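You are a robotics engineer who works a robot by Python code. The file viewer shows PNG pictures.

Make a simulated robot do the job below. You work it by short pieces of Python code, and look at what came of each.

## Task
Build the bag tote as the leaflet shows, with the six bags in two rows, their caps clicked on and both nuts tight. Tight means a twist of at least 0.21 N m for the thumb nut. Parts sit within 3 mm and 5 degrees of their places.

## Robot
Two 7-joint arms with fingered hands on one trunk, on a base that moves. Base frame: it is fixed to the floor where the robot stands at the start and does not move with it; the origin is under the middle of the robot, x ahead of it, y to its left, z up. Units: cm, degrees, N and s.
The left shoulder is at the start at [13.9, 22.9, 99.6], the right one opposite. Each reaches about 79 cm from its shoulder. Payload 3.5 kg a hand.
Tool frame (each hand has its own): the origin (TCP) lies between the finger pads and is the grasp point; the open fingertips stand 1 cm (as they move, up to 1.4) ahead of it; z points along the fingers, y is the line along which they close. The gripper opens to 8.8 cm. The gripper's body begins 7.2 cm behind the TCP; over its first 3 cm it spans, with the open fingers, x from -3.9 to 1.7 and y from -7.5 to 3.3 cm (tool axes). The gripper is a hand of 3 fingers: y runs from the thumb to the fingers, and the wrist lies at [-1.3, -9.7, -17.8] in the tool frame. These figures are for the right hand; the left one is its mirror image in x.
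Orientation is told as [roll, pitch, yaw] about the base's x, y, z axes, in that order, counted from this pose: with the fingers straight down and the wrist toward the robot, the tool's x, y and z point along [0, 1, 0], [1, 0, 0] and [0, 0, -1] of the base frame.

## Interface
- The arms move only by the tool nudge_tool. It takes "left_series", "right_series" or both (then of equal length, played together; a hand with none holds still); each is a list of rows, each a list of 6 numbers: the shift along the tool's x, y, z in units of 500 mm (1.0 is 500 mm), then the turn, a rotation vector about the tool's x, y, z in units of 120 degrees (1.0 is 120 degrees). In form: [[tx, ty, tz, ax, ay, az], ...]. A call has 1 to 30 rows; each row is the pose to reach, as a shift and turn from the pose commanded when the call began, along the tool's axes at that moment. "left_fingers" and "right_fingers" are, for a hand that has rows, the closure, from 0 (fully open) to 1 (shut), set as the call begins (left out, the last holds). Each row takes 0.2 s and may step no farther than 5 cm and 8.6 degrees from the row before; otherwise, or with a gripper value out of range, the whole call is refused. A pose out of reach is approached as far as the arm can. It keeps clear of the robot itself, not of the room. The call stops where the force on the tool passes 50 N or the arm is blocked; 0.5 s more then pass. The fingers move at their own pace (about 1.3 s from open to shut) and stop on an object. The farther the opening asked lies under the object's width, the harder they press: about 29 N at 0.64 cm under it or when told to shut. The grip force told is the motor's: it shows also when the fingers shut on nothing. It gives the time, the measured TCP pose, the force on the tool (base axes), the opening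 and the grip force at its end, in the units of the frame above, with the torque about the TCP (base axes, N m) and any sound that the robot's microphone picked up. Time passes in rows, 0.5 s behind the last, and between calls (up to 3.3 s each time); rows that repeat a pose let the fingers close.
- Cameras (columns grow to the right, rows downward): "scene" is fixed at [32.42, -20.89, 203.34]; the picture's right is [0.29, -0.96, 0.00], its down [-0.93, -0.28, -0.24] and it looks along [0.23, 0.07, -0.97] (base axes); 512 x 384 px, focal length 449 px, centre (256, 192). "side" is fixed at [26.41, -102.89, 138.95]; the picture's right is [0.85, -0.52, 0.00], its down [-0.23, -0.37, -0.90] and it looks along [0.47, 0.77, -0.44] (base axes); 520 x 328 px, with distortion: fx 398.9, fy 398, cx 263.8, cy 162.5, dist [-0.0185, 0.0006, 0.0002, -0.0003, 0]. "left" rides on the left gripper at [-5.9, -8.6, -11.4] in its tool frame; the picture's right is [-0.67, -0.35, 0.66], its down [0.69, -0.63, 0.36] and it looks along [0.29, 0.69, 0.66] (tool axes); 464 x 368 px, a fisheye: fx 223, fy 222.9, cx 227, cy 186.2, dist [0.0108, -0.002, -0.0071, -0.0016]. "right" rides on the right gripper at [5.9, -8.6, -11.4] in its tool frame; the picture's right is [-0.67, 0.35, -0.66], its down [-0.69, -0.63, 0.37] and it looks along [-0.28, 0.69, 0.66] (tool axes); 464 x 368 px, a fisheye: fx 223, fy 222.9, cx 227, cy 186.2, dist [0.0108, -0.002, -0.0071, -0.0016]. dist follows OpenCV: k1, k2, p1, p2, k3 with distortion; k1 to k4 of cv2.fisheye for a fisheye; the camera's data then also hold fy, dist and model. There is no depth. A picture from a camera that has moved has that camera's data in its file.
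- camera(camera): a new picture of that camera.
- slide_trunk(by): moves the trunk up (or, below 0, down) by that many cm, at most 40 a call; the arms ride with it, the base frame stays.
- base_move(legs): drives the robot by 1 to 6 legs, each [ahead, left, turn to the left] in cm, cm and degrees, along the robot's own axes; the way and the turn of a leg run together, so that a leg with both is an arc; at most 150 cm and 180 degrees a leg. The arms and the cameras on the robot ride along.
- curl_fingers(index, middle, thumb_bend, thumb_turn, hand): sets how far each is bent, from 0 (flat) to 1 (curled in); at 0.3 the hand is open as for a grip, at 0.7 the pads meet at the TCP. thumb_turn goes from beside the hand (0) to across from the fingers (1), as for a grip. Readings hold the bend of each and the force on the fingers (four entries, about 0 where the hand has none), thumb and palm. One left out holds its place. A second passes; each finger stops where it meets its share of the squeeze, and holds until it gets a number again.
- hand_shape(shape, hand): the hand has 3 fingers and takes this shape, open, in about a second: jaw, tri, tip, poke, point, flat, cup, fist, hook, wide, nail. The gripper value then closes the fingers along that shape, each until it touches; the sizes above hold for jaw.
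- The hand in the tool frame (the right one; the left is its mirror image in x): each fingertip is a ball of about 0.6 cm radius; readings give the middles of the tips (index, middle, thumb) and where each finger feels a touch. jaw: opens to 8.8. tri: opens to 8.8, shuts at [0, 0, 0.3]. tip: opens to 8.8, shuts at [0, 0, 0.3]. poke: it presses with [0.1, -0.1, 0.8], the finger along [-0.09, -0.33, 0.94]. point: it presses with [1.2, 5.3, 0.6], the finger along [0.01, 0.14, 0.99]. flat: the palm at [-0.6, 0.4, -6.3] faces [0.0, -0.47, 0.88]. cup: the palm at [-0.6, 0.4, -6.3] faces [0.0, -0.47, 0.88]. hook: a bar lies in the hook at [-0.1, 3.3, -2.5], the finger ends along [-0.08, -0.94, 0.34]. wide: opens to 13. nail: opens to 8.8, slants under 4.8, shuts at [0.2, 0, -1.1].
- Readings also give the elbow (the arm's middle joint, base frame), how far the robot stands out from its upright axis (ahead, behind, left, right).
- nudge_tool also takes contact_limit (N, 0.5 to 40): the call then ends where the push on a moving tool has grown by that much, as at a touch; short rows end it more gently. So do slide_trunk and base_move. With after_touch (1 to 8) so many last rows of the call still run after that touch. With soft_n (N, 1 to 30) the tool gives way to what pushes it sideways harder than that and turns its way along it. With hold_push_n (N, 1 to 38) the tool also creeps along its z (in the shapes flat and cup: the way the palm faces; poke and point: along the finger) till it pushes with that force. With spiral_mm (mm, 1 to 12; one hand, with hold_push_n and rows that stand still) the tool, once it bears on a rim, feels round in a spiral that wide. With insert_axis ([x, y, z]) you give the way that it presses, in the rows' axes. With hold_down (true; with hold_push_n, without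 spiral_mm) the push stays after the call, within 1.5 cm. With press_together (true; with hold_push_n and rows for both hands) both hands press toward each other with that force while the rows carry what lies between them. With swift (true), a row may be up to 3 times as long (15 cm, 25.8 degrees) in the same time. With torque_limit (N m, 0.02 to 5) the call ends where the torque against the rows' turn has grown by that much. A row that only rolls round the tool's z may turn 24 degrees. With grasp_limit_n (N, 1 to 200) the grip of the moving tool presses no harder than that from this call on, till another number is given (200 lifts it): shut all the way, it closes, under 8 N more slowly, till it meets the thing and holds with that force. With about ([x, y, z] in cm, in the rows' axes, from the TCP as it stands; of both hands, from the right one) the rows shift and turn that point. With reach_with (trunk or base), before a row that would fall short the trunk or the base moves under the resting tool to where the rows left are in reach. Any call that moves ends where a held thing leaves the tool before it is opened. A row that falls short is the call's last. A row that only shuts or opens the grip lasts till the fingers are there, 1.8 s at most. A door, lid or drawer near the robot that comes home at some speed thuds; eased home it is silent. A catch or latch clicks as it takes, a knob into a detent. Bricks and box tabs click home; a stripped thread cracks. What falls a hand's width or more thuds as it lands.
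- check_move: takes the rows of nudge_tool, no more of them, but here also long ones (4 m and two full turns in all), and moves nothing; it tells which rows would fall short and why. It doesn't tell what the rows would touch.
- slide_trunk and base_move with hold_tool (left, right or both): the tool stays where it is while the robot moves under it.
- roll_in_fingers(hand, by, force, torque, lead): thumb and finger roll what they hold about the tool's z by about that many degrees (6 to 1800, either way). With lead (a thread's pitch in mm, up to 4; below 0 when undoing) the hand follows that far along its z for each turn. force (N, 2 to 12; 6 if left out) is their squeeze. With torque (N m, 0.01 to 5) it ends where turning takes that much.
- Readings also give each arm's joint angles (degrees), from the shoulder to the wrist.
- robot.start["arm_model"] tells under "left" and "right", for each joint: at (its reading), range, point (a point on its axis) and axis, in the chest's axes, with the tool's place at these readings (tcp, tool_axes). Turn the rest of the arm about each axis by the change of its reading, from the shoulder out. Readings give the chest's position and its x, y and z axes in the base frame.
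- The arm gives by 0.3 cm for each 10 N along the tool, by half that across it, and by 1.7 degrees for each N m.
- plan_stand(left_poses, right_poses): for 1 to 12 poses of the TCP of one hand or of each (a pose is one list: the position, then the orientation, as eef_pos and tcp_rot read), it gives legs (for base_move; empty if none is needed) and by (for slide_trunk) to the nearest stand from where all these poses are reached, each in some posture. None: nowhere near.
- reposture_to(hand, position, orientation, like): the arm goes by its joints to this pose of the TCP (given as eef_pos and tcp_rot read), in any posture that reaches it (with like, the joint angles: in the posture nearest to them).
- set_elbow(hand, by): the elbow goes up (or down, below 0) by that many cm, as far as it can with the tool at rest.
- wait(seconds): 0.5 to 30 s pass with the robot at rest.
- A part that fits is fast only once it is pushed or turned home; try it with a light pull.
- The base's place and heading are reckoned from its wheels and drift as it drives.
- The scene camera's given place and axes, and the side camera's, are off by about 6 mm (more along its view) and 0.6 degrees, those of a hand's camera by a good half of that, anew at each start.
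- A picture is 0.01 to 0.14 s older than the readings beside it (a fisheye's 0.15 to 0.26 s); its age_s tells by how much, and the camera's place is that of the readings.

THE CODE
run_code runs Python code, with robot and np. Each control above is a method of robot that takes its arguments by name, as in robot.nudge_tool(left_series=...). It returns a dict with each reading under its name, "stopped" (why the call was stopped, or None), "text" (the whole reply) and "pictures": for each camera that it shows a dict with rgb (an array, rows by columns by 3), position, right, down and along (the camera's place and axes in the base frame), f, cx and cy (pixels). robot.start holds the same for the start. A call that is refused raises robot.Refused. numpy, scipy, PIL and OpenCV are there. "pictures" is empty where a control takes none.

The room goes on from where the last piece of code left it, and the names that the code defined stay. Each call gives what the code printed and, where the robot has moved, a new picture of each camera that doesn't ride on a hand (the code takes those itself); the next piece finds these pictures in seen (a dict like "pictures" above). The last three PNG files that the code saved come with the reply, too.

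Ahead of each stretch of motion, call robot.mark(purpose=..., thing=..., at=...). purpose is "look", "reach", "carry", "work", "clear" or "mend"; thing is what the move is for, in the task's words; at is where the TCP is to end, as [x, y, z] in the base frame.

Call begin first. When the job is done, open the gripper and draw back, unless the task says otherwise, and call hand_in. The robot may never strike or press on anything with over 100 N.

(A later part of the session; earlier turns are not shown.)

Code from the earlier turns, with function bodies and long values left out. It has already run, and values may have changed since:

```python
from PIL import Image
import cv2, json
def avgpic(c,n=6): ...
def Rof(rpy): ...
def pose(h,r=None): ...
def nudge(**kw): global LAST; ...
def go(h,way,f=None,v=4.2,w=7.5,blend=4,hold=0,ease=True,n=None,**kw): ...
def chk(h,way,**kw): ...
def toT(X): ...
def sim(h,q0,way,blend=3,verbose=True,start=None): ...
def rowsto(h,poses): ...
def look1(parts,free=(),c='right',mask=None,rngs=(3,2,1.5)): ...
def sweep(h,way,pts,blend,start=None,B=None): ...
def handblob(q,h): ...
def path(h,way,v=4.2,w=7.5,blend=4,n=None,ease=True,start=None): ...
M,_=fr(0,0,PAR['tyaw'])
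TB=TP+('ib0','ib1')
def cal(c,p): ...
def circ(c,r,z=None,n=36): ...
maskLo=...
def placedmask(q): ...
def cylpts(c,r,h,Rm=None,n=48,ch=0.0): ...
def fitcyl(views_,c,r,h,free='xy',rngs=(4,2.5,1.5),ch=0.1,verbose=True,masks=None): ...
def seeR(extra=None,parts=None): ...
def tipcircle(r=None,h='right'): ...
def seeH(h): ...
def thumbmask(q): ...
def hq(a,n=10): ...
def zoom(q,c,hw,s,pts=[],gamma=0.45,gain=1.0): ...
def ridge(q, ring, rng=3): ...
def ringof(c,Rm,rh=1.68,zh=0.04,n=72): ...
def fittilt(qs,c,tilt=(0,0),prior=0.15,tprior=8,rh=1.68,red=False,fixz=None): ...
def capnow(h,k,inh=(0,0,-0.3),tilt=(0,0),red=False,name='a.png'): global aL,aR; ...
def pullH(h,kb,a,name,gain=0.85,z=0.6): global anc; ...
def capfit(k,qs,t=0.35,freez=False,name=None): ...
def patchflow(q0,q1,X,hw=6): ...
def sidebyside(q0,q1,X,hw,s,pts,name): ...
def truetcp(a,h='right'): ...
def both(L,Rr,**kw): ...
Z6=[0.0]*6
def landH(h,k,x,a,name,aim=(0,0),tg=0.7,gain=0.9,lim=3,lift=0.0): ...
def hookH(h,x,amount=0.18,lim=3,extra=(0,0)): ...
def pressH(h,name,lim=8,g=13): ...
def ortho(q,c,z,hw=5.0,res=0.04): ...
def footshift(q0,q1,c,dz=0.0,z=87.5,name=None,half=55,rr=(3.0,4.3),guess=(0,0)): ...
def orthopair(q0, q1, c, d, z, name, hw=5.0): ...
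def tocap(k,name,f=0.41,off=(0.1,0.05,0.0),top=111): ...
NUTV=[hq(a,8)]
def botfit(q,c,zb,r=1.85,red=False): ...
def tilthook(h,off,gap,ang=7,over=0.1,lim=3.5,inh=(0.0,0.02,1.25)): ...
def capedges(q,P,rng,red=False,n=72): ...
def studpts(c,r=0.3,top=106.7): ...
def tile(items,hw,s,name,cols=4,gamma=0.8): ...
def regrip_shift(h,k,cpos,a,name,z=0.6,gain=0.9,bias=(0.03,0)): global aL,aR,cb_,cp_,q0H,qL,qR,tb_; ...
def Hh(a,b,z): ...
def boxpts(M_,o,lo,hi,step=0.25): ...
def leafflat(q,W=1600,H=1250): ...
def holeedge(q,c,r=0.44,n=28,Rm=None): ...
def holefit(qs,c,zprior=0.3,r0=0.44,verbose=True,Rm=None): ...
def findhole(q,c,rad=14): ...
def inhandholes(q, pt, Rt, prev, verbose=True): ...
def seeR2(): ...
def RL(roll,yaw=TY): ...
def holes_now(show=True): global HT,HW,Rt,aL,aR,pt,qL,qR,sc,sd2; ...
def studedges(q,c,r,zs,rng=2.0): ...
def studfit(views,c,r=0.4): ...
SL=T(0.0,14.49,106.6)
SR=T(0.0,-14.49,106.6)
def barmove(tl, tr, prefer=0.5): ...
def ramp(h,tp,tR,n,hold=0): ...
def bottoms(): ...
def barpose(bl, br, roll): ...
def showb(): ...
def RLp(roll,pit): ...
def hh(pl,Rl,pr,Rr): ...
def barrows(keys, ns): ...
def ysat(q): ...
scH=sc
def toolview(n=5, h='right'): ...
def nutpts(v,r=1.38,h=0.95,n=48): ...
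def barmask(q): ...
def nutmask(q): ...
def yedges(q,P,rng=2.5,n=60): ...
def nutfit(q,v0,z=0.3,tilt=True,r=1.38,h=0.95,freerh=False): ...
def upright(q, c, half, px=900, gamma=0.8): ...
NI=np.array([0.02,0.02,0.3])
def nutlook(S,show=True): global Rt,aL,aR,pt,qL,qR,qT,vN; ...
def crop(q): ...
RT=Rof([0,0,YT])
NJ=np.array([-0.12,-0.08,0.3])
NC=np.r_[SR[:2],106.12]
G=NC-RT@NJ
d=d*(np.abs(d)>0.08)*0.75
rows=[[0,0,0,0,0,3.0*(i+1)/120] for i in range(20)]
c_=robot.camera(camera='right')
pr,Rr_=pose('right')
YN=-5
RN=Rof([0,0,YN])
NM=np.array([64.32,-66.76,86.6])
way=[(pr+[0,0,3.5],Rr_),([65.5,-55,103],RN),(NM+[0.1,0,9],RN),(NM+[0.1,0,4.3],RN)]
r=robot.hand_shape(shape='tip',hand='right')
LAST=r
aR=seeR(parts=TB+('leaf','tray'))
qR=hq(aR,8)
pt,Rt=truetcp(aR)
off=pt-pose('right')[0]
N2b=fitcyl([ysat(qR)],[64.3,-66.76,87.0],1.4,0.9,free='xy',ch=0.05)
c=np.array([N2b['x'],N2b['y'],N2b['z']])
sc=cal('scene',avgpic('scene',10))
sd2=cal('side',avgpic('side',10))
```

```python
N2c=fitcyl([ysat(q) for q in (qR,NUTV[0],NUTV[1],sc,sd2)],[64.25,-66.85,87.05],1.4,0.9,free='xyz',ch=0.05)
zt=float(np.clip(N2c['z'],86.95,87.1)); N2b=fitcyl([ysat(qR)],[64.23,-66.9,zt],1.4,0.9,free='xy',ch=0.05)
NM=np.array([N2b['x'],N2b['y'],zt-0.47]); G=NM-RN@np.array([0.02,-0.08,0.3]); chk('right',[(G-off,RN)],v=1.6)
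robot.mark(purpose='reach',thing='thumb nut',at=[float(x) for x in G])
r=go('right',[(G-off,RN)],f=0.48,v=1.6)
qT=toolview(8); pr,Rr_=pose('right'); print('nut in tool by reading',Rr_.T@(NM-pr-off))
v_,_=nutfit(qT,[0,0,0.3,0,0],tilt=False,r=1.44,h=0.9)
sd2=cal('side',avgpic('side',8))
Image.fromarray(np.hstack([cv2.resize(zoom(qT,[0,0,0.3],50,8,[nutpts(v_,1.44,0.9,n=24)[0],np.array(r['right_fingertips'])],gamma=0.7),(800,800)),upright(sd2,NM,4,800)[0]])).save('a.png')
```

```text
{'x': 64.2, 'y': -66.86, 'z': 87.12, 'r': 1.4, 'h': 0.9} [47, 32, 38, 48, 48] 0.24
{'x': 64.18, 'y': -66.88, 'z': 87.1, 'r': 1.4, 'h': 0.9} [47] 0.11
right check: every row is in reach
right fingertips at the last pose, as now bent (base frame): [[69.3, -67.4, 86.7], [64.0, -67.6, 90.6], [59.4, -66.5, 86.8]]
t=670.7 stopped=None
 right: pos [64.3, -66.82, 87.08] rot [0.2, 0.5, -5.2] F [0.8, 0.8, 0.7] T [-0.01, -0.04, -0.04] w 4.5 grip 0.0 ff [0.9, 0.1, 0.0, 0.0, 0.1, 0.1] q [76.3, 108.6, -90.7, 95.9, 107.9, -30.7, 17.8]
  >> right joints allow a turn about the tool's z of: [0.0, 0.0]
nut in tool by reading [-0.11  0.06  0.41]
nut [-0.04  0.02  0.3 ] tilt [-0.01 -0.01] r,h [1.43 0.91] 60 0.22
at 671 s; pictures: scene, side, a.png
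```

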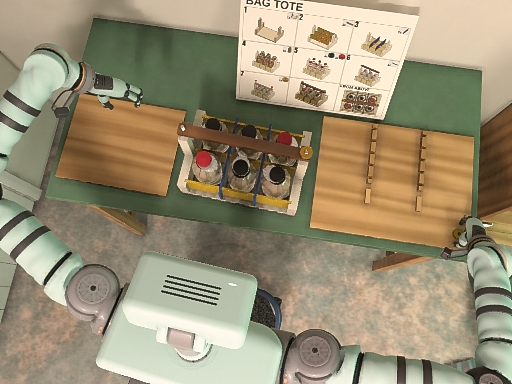

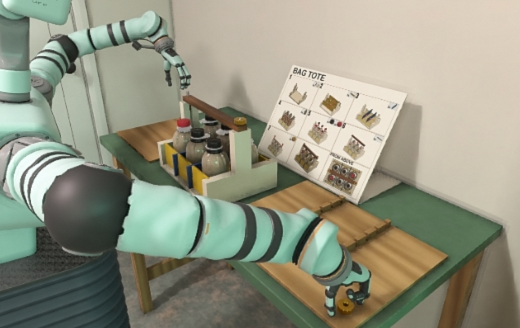

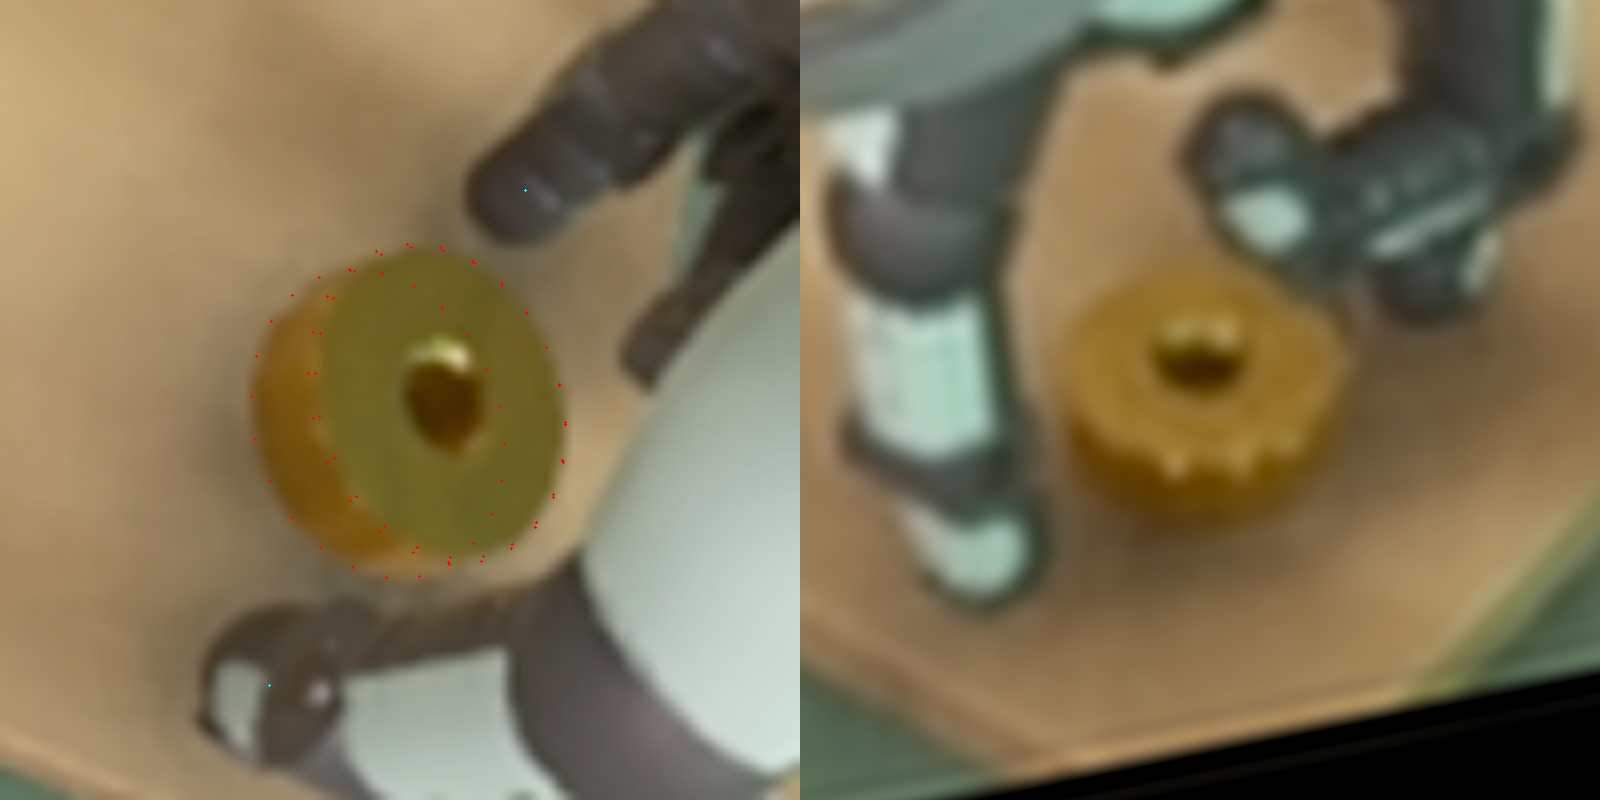

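```python
pr,Rr_=pose('right')
r=nudge(right_series=rowsto('right',[(pr+[0,0,0.06],Rr_)]*6),right_fingers=1,grasp_limit_n=8)
print(r['right_fingertips'],r.get('right_touch'))
qT0=toolview(8); v_,_=nutfit(qT0,[0,0,0.3,0,0],tilt=True,r=1.44,h=0.9)
Image.fromarray(zoom(qT0,[0,0,0.3],40,10,[nutpts(v_,1.44,0.9,n=24)[0]],gamma=0.7)).save('a.png')
pr,Rr_=pose('right'); pl,Rl=pose('left')
for YL in (30,45,60):
    RS=Rof([0,0,YL]); G=np.r_[SL[:2],108.75]-RS@NI
    way=[(pr+[0,0,7],Rr_),([64,-45,110],[0,0,20]),([64,-20,112],[0,0,YL*0.8]),(np.r_[G[:2],112],RS),(G,RS)]
    sim('right',LAST['right_joint angles'],way,blend=5); print(hh(pl,Rl,G,RS),len(path('right',way,blend=5,v=4.6))); chk('right',way,blend=5,v=4.6)
sweep('right',way,pr+nutpts([0,0,0.5,0,0],h=1.6,n=12)[0]@Rr_.T,5)
```

```text
t=673.2 stopped=None
 right: pos [64.3, -66.87, 87.1] rot [0.3, 0.6, -5.1] F [0.6, -0.2, 0.2] T [0.0, 0.01, 0.0] w 2.28 grip 8.3 ff [7.6, 0.0, 0.0, 0.0, 7.6, 0.1] q [76.3, 108.6, -90.7, 95.8, 108.2, -30.8, 17.5]
  >> right joints allow a turn about the tool's z of: [0.0, 0.0]
[[0.0, 1.6, 0.24], [-0.71, -0.27, -4.91], [0.07, -1.9, 0.21]] [[0.06, 1.28, 0.29], None, [-0.04, -1.54, 0.21]]
nut [-0.08  0.07  0.3 ] tilt [-1.2   0.35] r,h [1.44 0.9 ] 44 0.13
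[126.  18. -73.  72. 108. -88.  81.] elbow [ 51.84 -27.63 122.86] min clear [22.3 22.4 17.3 16. ] margin 26
[(8.4, 'knuckle', 'knuckle'), (9.1, 'knuckle', 'tips'), (11.3, 'tips', 'tips')] 23
right check: every row is in reach
right fingertips at the last pose, as now bent (base frame): [[67.3, 7.0, 108.3], [66.0, 5.4, 113.5], [64.3, 5.2, 108.4]]
[123.  20. -71.  72. 110. -81.  61.] elbow [ 52.65 -28.99 121.72] min clear [20.8 20.8 17.3 16. ] margin 28
[(7.9, 'knuckle', 'knuckle'), (9.1, 'knuckle', 'tips'), (11.3, 'tips', 'tips')] 23
right check: every row is in reach
right fingertips at the last pose, as now bent (base frame): [[67.1, 7.3, 108.3], [66.2, 5.5, 113.5], [64.6, 4.8, 108.4]]
[121.  21. -68.  69. 116. -78.  40.] elbow [ 53.18 -29.51 120.56] min clear [19.4 19.4 17.2 16. ] margin 29
[(7.5, 'knuckle', 'knuckle'), (9.1, 'knuckle', 'tips'), (11.2, 'palm', 'knuckle')] 23
right check: every row is in reach
right fingertips at the last pose, as now bent (base frame): [[66.8, 7.5, 108.3], [66.4, 5.6, 113.5], [65.0, 4.5, 108.4]]
held clearance [41.4 41.4 41.3 40.9 40.1 39.2 38.2 37.  35.9 34.7 33.5 32.3 31.1 29.9 28.7 27.5 26.3 25.1 24.  22.8 21.6 20.4 19.1 17.9 16.5 15.2 13.9 12.6 11.4 10.   8.7
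  7.5  6.4  5.5  4.8  4.4  4.4  4.4  4.8  5.4  6.3  7.3  8.4  9.6 10.9 12.3 13.1 11.7 10.3  9.   7.7  6.5  5.4  4.5  3.9  3.5  2.7  1.3] {'knuckle': 5.8, 'palm': 8.7, 'flange': 12.8, 'wrist': 17.7, 'cam': 14.9}
at 673 s; pictures: scene, side, a.png
```

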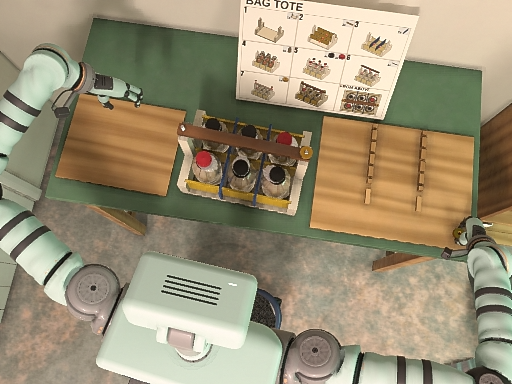

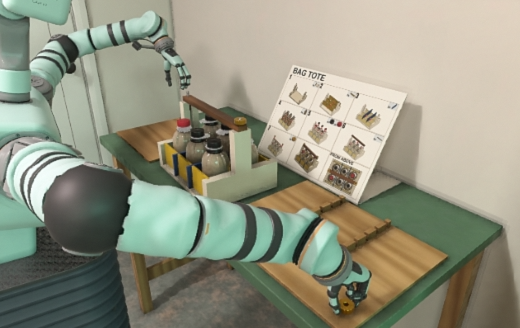

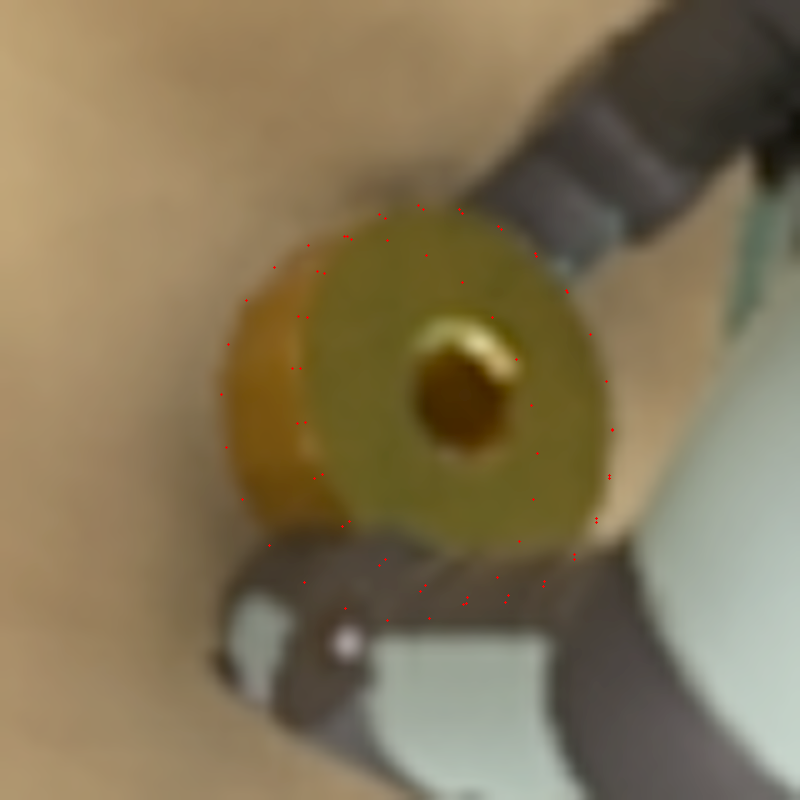

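```python
YL=42; RS=Rof([0,0,YL]); G=np.r_[SL[:2],108.5]-RS@np.array([0,-0.05,0.3])
way=[(pr+[0,0,7],Rr_),([64,-45,110],[0,0,20]),([64,-20,112],[0,0,YL*0.8]),(np.r_[G[:2],112],RS),(G,RS)]
robot.mark(purpose='carry',thing='thumb nut',at=[float(x) for x in G])
r=go('right',way,blend=5,v=4.3)
print(r['right_fingertips'],r.get('right_touch'))
q0=cal('left',avgpic('left',1)); aL=look1(TB+('leaf','tray'),c='left',mask=maskLo|placedmask(q0)|handblob(q0,'right')|barmask(q0))
nutlook(SL)
```

```text
t=679.1 stopped=None
 right: pos [65.96, 6.15, 108.39] rot [-0.3, -0.2, 42.0] F [-0.7, -0.3, 0.2] T [0.0, -0.02, -0.03] w 2.09 grip 8.6 ff [7.2, 0.1, 0.0, 0.0, 7.2, 0.0] q [123.4, 20.6, -71.2, 74.6, 107.9, -82.1, 67.0]
  >> right joints allow a turn about the tool's z of: [40.0, -70.0]
[[0.07, 1.54, 0.32], [-0.68, -0.19, -5.05], [0.01, -1.9, 0.25]] [[-0.02, 1.27, 0.27], None, [-0.05, -1.44, 0.27]]
{'l480': (187, 0.23)}
l480 [-0.03  0.29 -0.21  0.02 -0.05  0.07]
{'r481': (113, 0.13)}
r481 [-0.14 -0.05  0.02  0.09  0.04 -0.03]
nut [-0.11  0.05  0.3 ] tilt [-0.63 -1.46] r,h [1.43 0.9 ] 41 0.16
TCP [ -0.09  14.65 108.18] nut centre [  0.02  14.59 107.88]
at 679 s; pictures: scene, side, a.png
```

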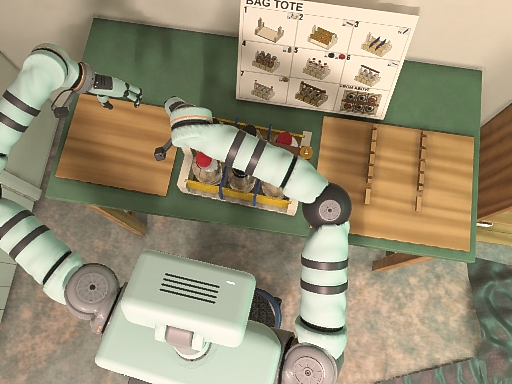

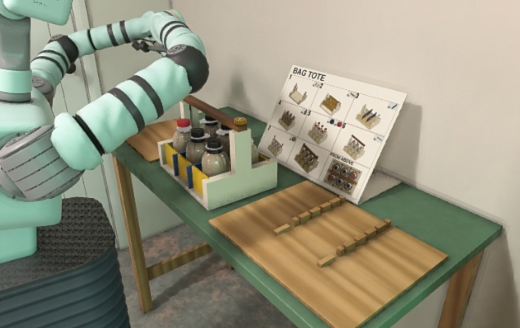

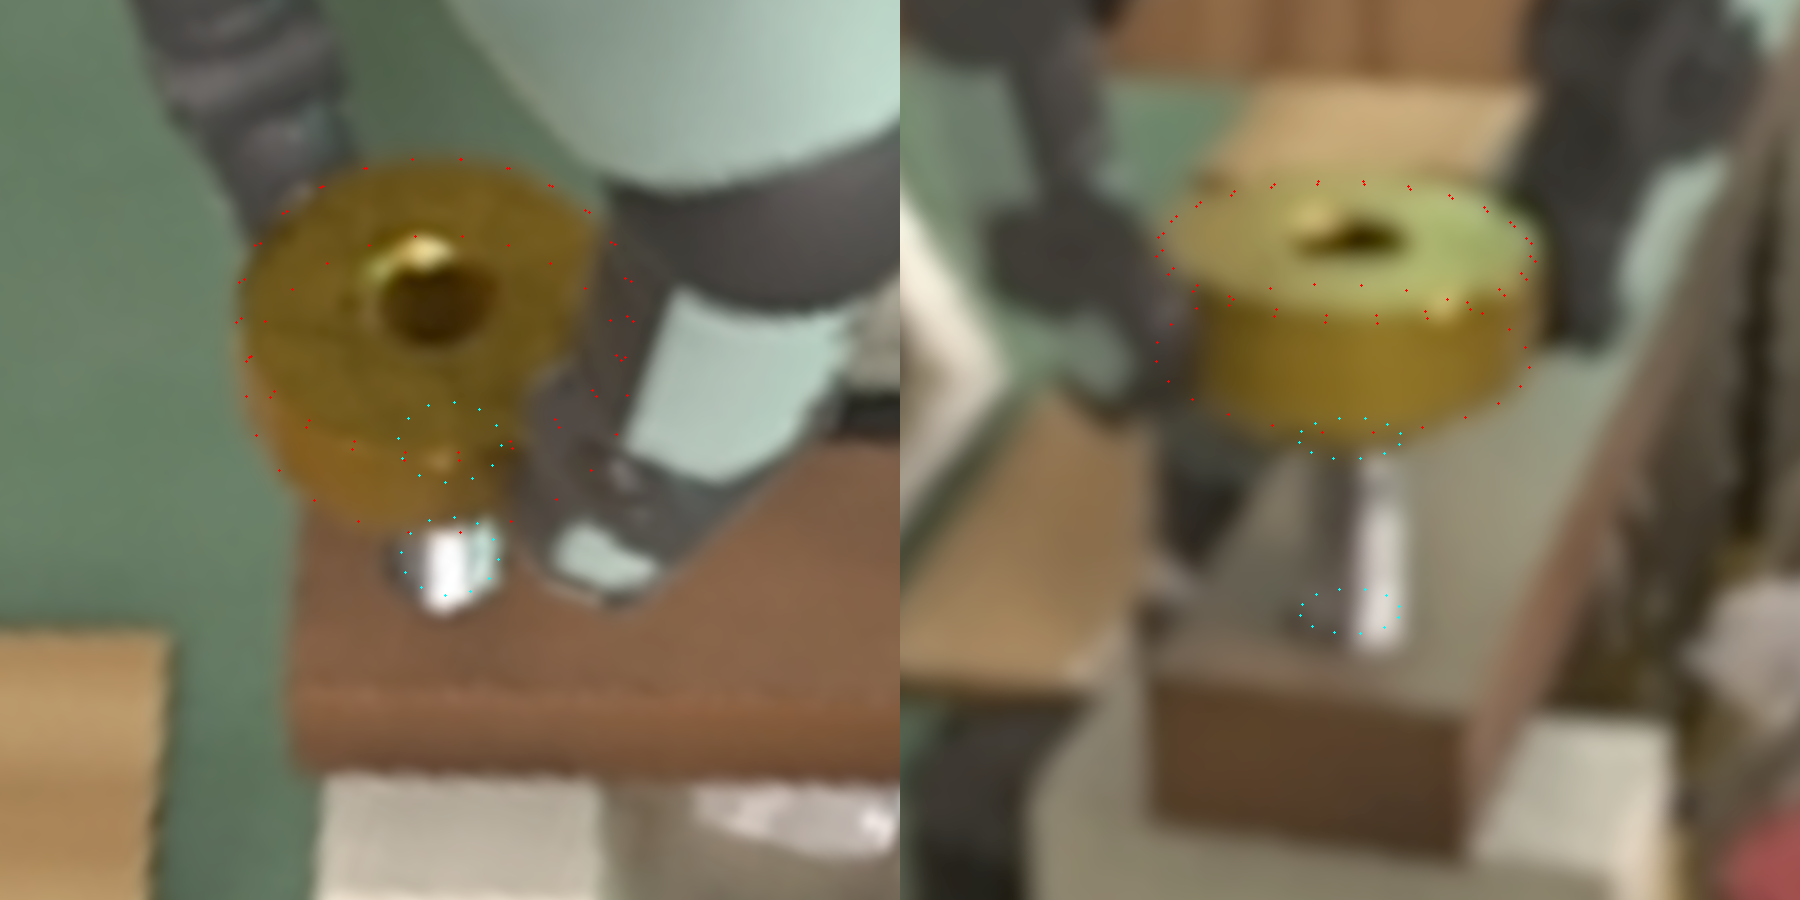

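```python
pr,Rr_=pose('right'); d=M@np.array([0.0,-0.075,0]); zs=[0.05,0.15]+list(np.arange(0.28,2.0,0.14))
robot.mark(purpose='carry',thing='thumb nut',at=[float(x) for x in pr+d-[0,0,1.4]])
r=nudge(right_series=rowsto('right',[(pr+d-[0,0,z],Rr_) for z in zs]),contact_limit=2.5)
print(r['right_fingertips'],r.get('right_touch'))
nutlook(SL)
```

```text
t=682.1 stopped=stopped in row 13 (right hand): the force on the tool changed by as much as was asked; the commanded pose now lies on the row's line, as far along as the tool got
 right: pos [66.0, 6.14, 106.86] rot [-0.4, -0.2, 42.0] F [0.3, 0.4, -1.5] T [-0.01, -0.03, 0.03] w 2.16 grip 8.4 ff [7.6, 0.0, 0.1, 0.1, 7.3, 0.0] q [122.1, 20.7, -71.9, 76.3, 106.1, -81.0, 67.9]
  >> right joints allow a turn about the tool's z of: [40.0, -70.0] | stopped in row 13 (right hand): the force on the tool changed by as much as was asked; the commanded pose now lies on the row's line, as far along as the tool got
[[0.12, 1.63, 0.34], [-0.68, -0.19, -5.05], [-0.02, -1.79, 0.28]] [[0.05, 1.3, 0.31], None, [-0.06, -1.4, 0.29]]
{'r482': (123, 0.12)}
r482 [-0.08  0.17  0.15  0.04  0.08 -0.03]
nut [-0.05  0.09  0.3 ] tilt [-0.93  0.89] r,h [1.44 0.9 ] 39 0.08
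TCP [ -0.1   14.48 106.83] nut centre [  0.01  14.5  106.53]
at 682 s; pictures: scene, side, a.png
```

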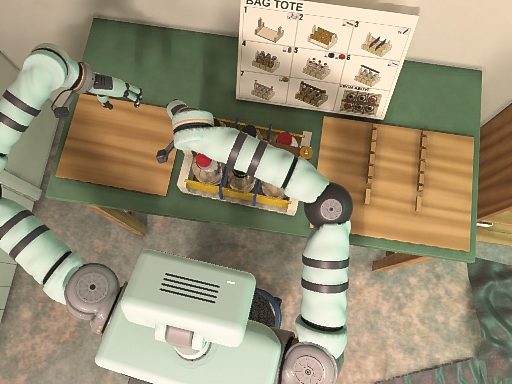

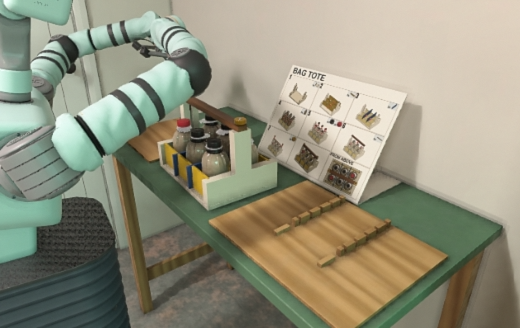

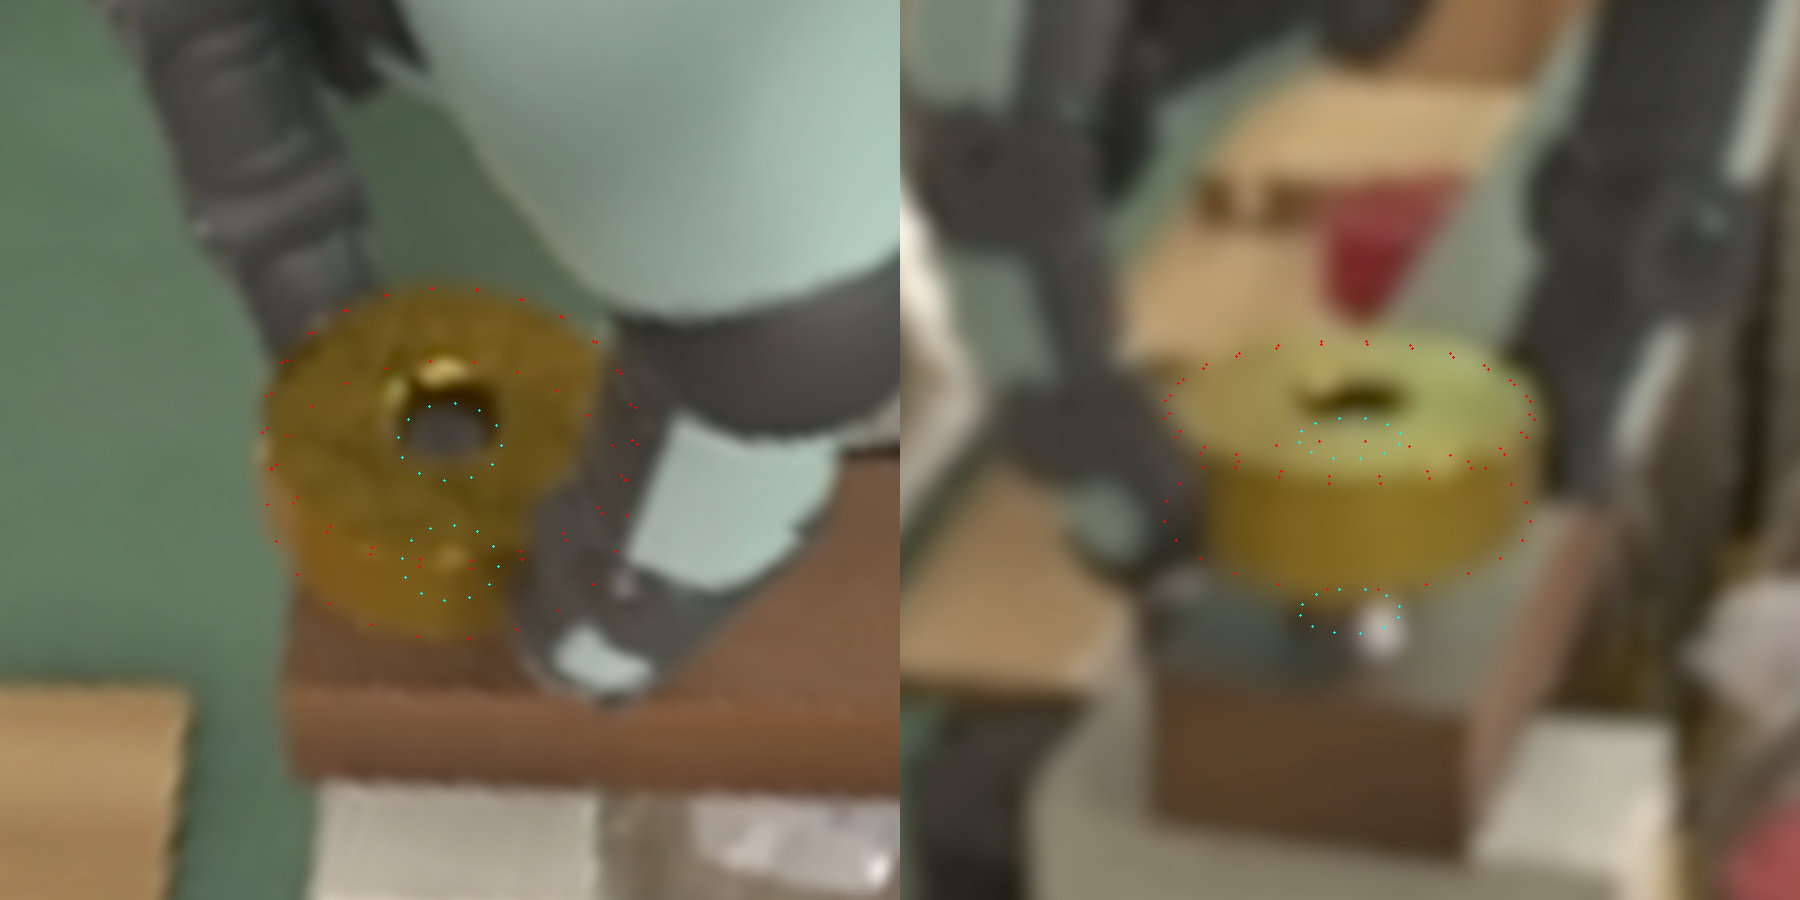

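```python
pr,Rr_=pose('right')
robot.mark(purpose='work',thing='thumb nut',at=[float(x) for x in pr-[0,0,0.42]])
r=robot.roll_in_fingers(hand='right',by=1500,force=7,lead=1.25); LAST=r
print({k:v for k,v in r.items() if k not in ('pictures','text') and not k.startswith('left_')})
if r['stopped'] is None and abs(r['right_eef_pos'][2]-pr[2])<0.45:
    r=robot.roll_in_fingers(hand='right',by=300,force=7,lead=1.25); LAST=r
    print({k:v for k,v in r.items() if k not in ('pictures','text') and not k.startswith('left_')})
nutlook(SL)
```

```text
{'stopped': None, 'clock': 776.4, 'right_eef_pos': [65.88, 5.96, 106.49], 'right_tcp_rot': [0.0, 0.1, 35.9], 'right_ft_force': [0.3, 0.4, 0.3], 'right_mean force': [1.53, -2.42, 0.03], 'right_ft_torque': [-0.02, 0.02, 0.0], 'right_width': 3.5, 'right_gripper_force': 0.0, 'right_shape': 'tip', 'right_bend': [0.54, 0.93, 0.54, 1.0], 'right_finger forces': [0.1, 0.1, 0.0, 0.1, 0.1, 0.0], 'right_fingertips': [[0.05, 2.21, 0.33], [-0.68, -0.3, -4.04], [-0.01, -2.45, 0.25]], 'right_joint angles': [119.9, 19.0, -67.8, 76.8, 103.0, -88.8, 77.4], 'right_elbow': [53.44, -28.61, 119.3], 'trunk travel left (down, up)': [-17.2, 28.2], 'robot x, y, heading': [15.7, -11.58, 0.1], 'stands out': [56.2, 23.8, 57.0, 30.0], 'chest position': [19.63, -11.6, 108.92], 'chest axes': [[0.9762, -0.004, -0.2166], [0.0037, 1.0, -0.0019], [0.2167, 0.0011, 0.9762]], 'fingers rolled': 1353.0, 'strokes': 33}
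{'stopped': None, 'clock': 826.3, 'right_eef_pos': [65.68, 5.28, 106.66], 'right_tcp_rot': [-0.5, -0.4, 34.2], 'right_ft_force': [1.4, -0.2, 0.5], 'right_mean force': [0.24, -0.51, -0.3], 'right_ft_torque': [-0.01, 0.01, 0.01], 'right_width': 3.31, 'right_gripper_force': 0.0, 'right_shape': 'tip', 'right_bend': [0.53, 0.93, 0.53, 1.0], 'right_finger forces': [0.8, 0.0, 0.0, 0.0, 0.1, 0.1], 'right_fingertips': [[-0.02, 2.4, 0.35], [-0.68, -0.3, -4.04], [-0.05, -2.47, 0.2]], 'right_touch': [[0.18, 1.87, 0.43], None, None], 'right_joint angles': [120.9, 20.5, -69.3, 79.3, 102.9, -88.9, 80.7], 'right_elbow': [53.73, -29.37, 120.3], 'trunk travel left (down, up)': [-16.9, 28.5], 'robot x, y, heading': [15.7, -11.58, 0.1], 'stands out': [56.2, 23.8, 57.0, 29.9], 'chest position': [19.64, -11.59, 108.92], 'chest axes': [[0.9762, -0.004, -0.2167], [0.0037, 1.0, -0.002], [0.2167, 0.0012, 0.9762]], 'fingers rolled': 300.0, 'strokes': 6}
{'r483': (107, 0.13)}
r483 [-0.15 -0.    0.13  0.02  0.    0.02]
nut [0.56 0.57 0.3 ] tilt [-8.79 -2.47] r,h [1.4 0.9] 49 0.23
TCP [ -0.41  13.74 106.4 ] nut centre [ -0.2  14.5 106.1]
at 826 s; pictures: scene, side, a.png
```

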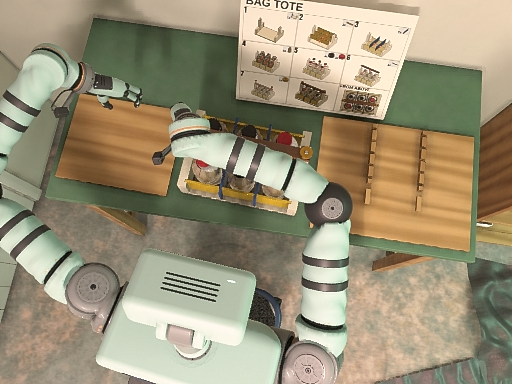

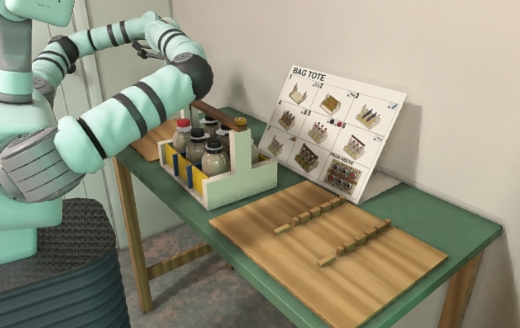

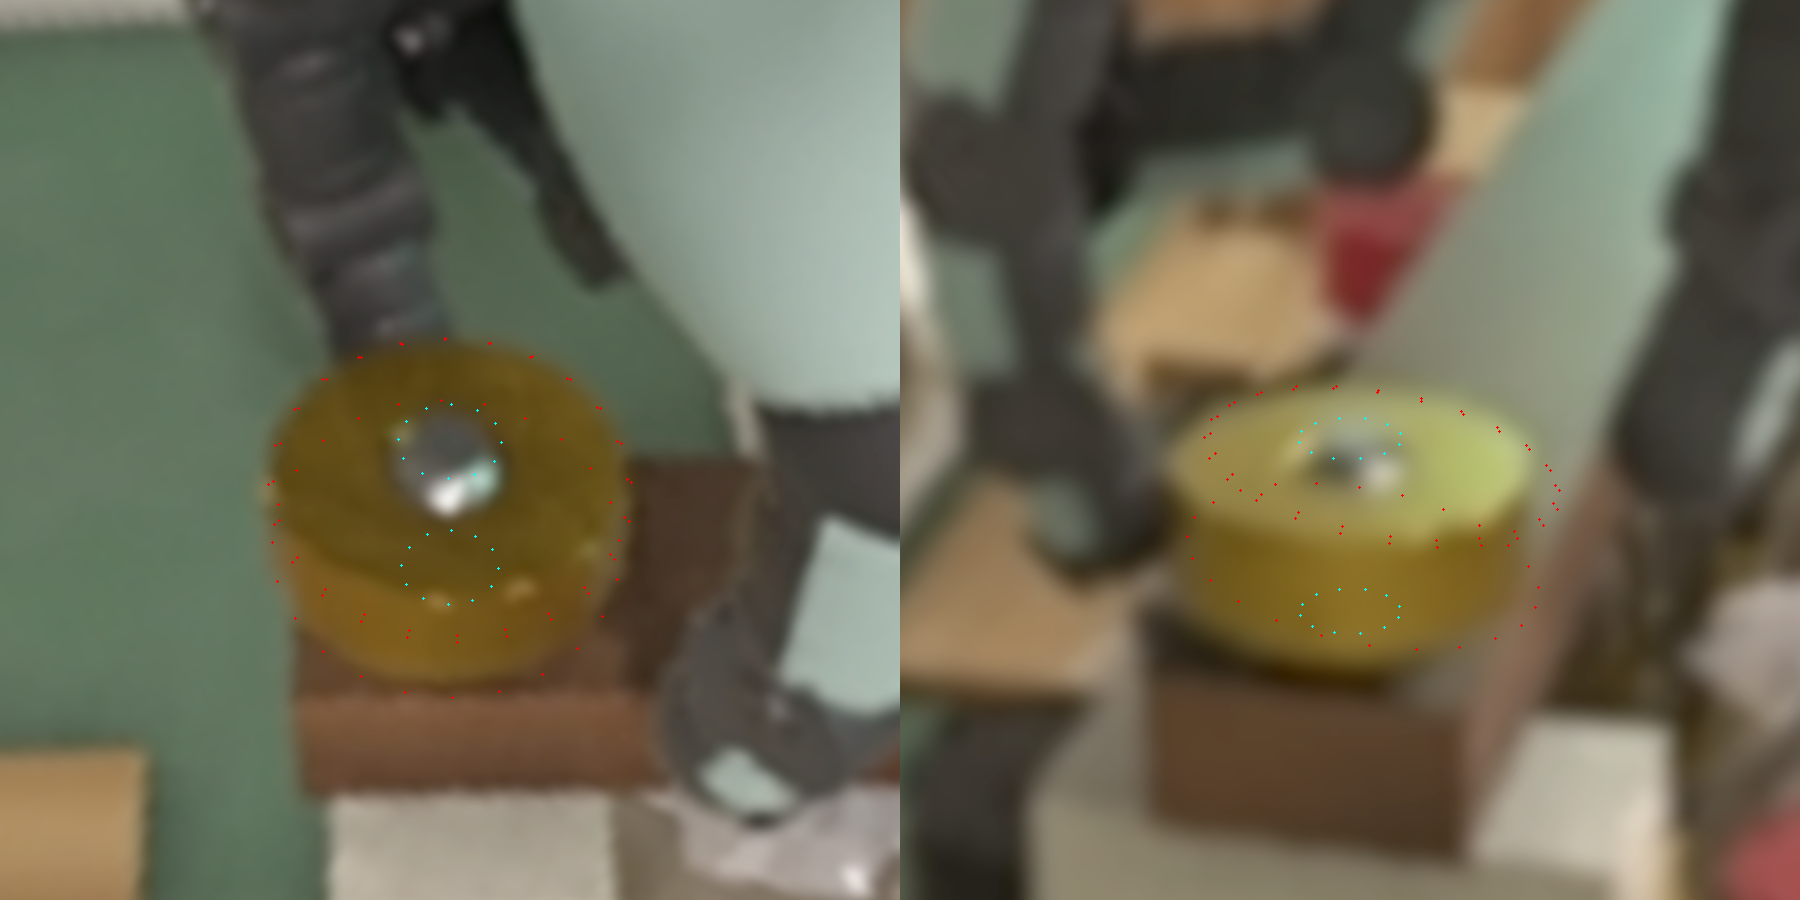

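```python
sc=cal('scene',avgpic('scene',10)); Image.fromarray(np.hstack([crop(scH),crop(sc)])).save('b.png')
pr,Rr_=pose('right'); YT=50; RT=Rof([0,0,YT]); NJ=np.array([-0.15,-0.15,0.3]); NC=np.r_[SL[:2],106.1]; G=NC-RT@NJ
way=[(pr+Rr_@[0.15,0.25,-1.2],Rr_),(G+[0,0,2.6],RT)]
robot.mark(purpose='reach',thing='thumb nut',at=[float(x) for x in G])
r=go('right',way,v=1.5,blend=1.0)
r=robot.hand_shape(shape='jaw',hand='right'); LAST=r
aR=seeR(extra=lambda q:barmask(q),parts=TB+('leaf','tray')); qR=hq(aR,8); pt,Rt=truetcp(aR); off=pt-pose('right')[0]; print('true',toT(pt),off)
qL=hq(aL,15); ims=[]
for q in (qR,qL):
    im,tp_=upright(q,np.r_[SL[:2],106],3)
    for P,col in ((cylpts(np.r_[SL[:2],106.55],1.4,0.92,n=24),(255,0,0)),(circ(np.r_[SL[:2],106.72],0.3)[::3],(0,255,255))):
        for u,v in tp_(P): cv2.circle(im,(int(u),int(v)),1,col,-1)
    ims.append(im)
Image.fromarray(np.hstack(ims)).save('a.png')
```

```text
t=828.1 stopped=None
 right: pos [66.18, 6.33, 108.79] rot [-0.1, 0.1, 50.0] F [0.3, -0.5, -0.7] T [0.0, -0.01, 0.01] w 3.58 grip 0.0 ff [0.0, 0.0, 0.1, 0.0, 0.0, 0.0] q [118.5, 18.6, -61.9, 71.9, 107.4, -87.0, 57.3]
  >> right joints allow a turn about the tool's z of: [40.0, -60.0]
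{'r484': (125, 0.13)}
r484 [-0.11  0.08  0.04  0.04  0.05 -0.09]
true [  0.05  14.71 108.76] [-0.01  0.05 -0.05]
at 829 s; pictures: scene, side, b.png, a.png
```

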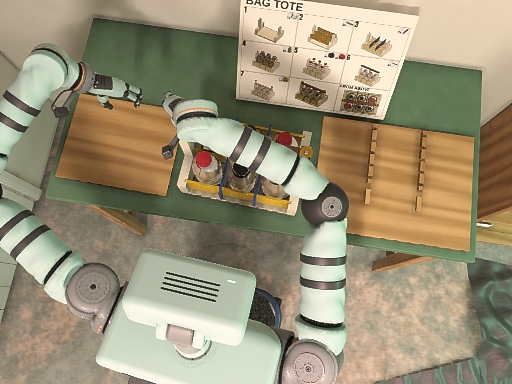

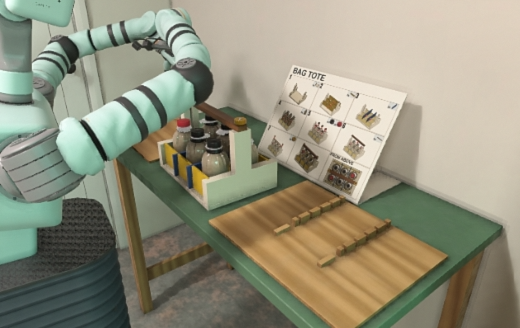

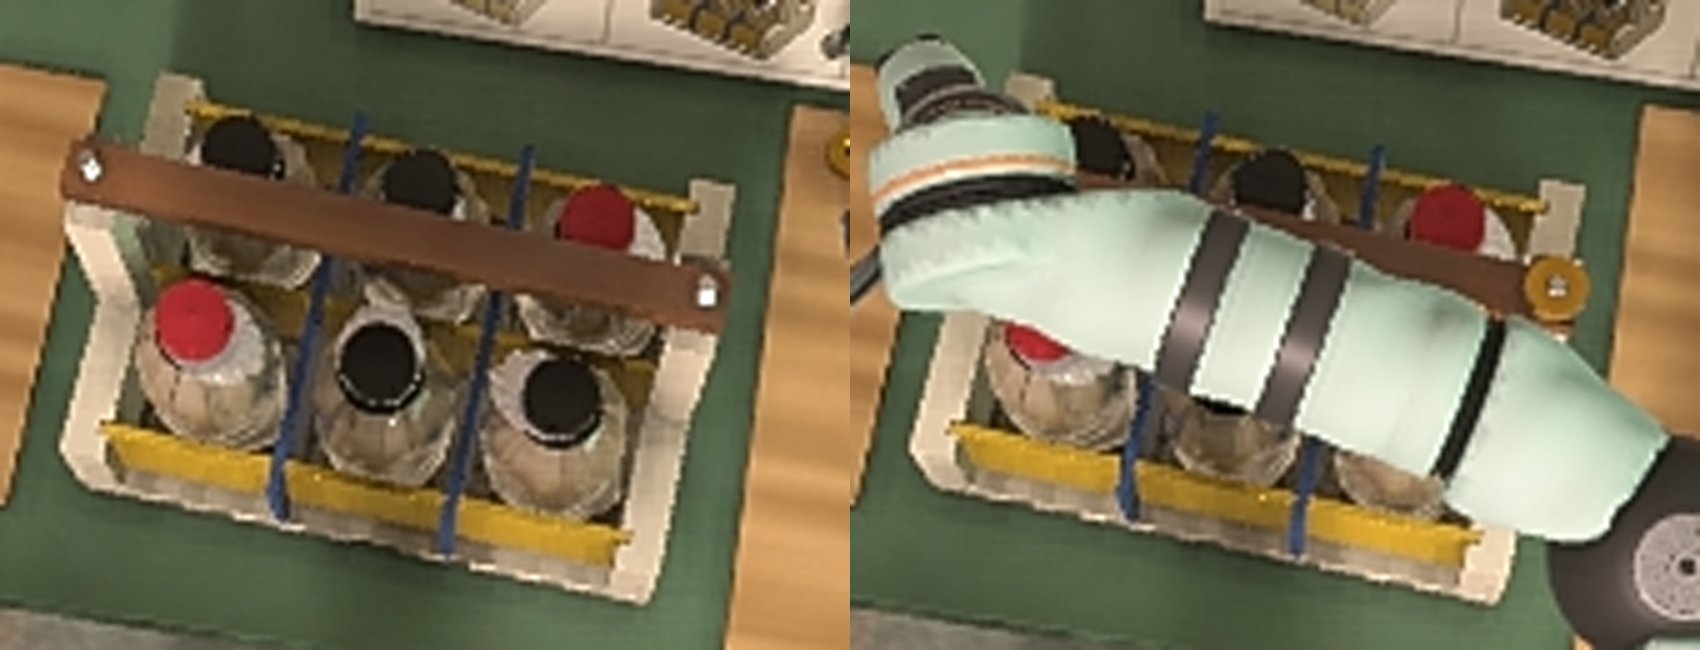

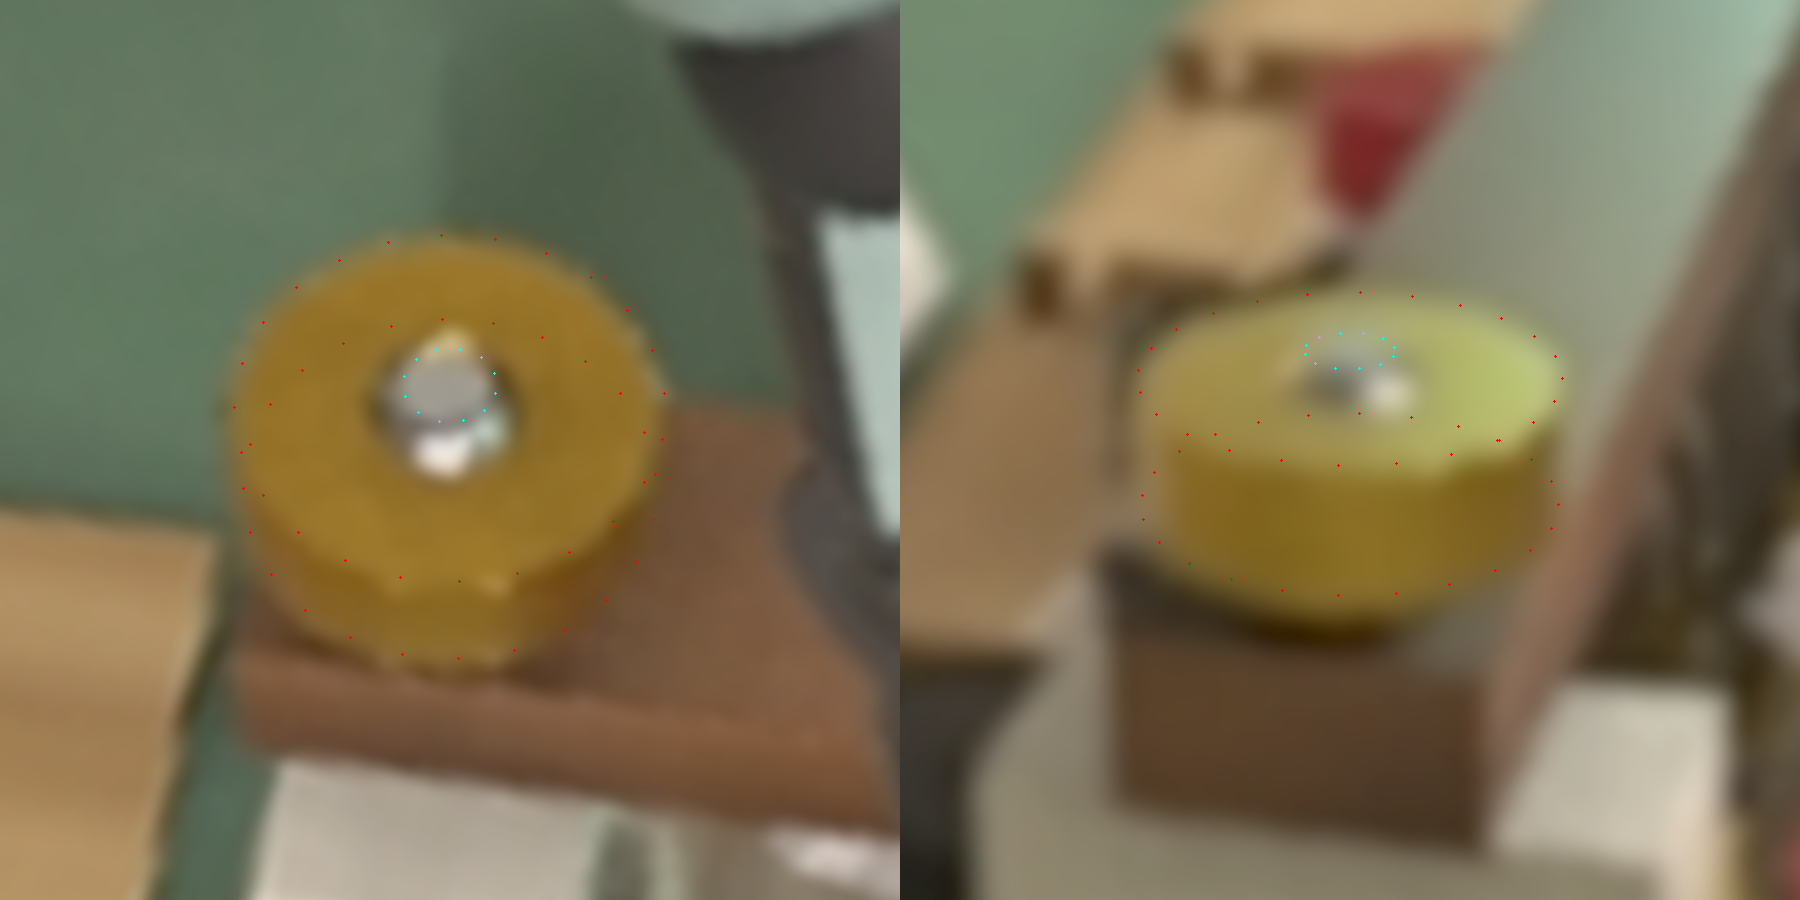

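```python
r=go('right',[(G-off,RT)],f=0.5,v=1.0)
aR=seeR(extra=lambda q:barmask(q)|nutmask(q),parts=TB+('leaf','tray')); pt,Rt=truetcp(aR); print('nut in tool',Rt.T@(NC-pt),r['right_fingertips'])
d=G-pt; d=d*(np.abs(d)>0.12)*0.7; pr,Rr_=pose('right'); print(d)
r=nudge(right_series=rowsto('right',[(pr+d,Rr_)]*4) if np.any(d) else [Z6],right_fingers=1,grasp_limit_n=28)
print(r['right_fingertips'],r.get('right_touch'),r.get('right_mean force'),tipcircle())
nutlook(SL); print('nut in tool',Rt.T@(NC-pt))
```

```text
t=830.8 stopped=None
 right: pos [66.1, 6.37, 106.61] rot [0.0, -0.2, 50.0] F [-0.1, 0.1, -0.4] T [-0.03, -0.02, -0.04] w 4.4 grip 0.0 ff [0.0, 0.0, 0.0, 0.0, 0.1, 0.1] q [115.9, 18.9, -63.0, 74.9, 104.3, -84.7, 58.5]
  >> right joints allow a turn about the tool's z of: [50.0, -60.0]
{'r485': (133, 0.15)}
r485 [-0.17  0.01  0.13  0.05  0.06 -0.07]
nut in tool [-0.18 -0.14  0.31] [[0.56, 2.79, 0.33], [-0.93, 2.76, 0.38], [0.01, -2.82, 0.31]]
[ 0. -0. -0.]
t=832.3 stopped=None
 right: pos [66.13, 6.4, 106.62] rot [0.1, -0.2, 50.0] F [0.4, 1.0, 0.3] T [-0.01, -0.04, 0.0] w 1.94 grip 19.3 ff [3.6, 1.9, 0.0, 0.0, 4.6, 0.0] q [115.9, 18.9, -63.0, 74.9, 104.3, -84.7, 58.5]
  >> right joints allow a turn about the tool's z of: [50.0, -60.0]
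[[0.47, 1.35, 0.38], [-0.85, 1.28, 0.39], [0.03, -2.27, 0.3]] [[0.41, 1.01, 0.4], [-0.68, 0.94, 0.45], [0.1, -1.75, 0.32]] [0.21, 0.1, 0.06] [-0.1  -0.42  1.86]
{'r486': (130, 0.14)}
r486 [-0.13 -0.    0.15  0.06  0.02 -0.04]
nut [-0.1  -0.31  0.3 ] tilt [-1.45 -2.8 ] r,h [1.43 0.9 ] 42 0.19
TCP [  0.03  14.76 106.43] nut centre [ -0.12  14.47 106.13]
nut in tool [-0.17 -0.21  0.33]
at 832 s; pictures: scene, side, a.png
```

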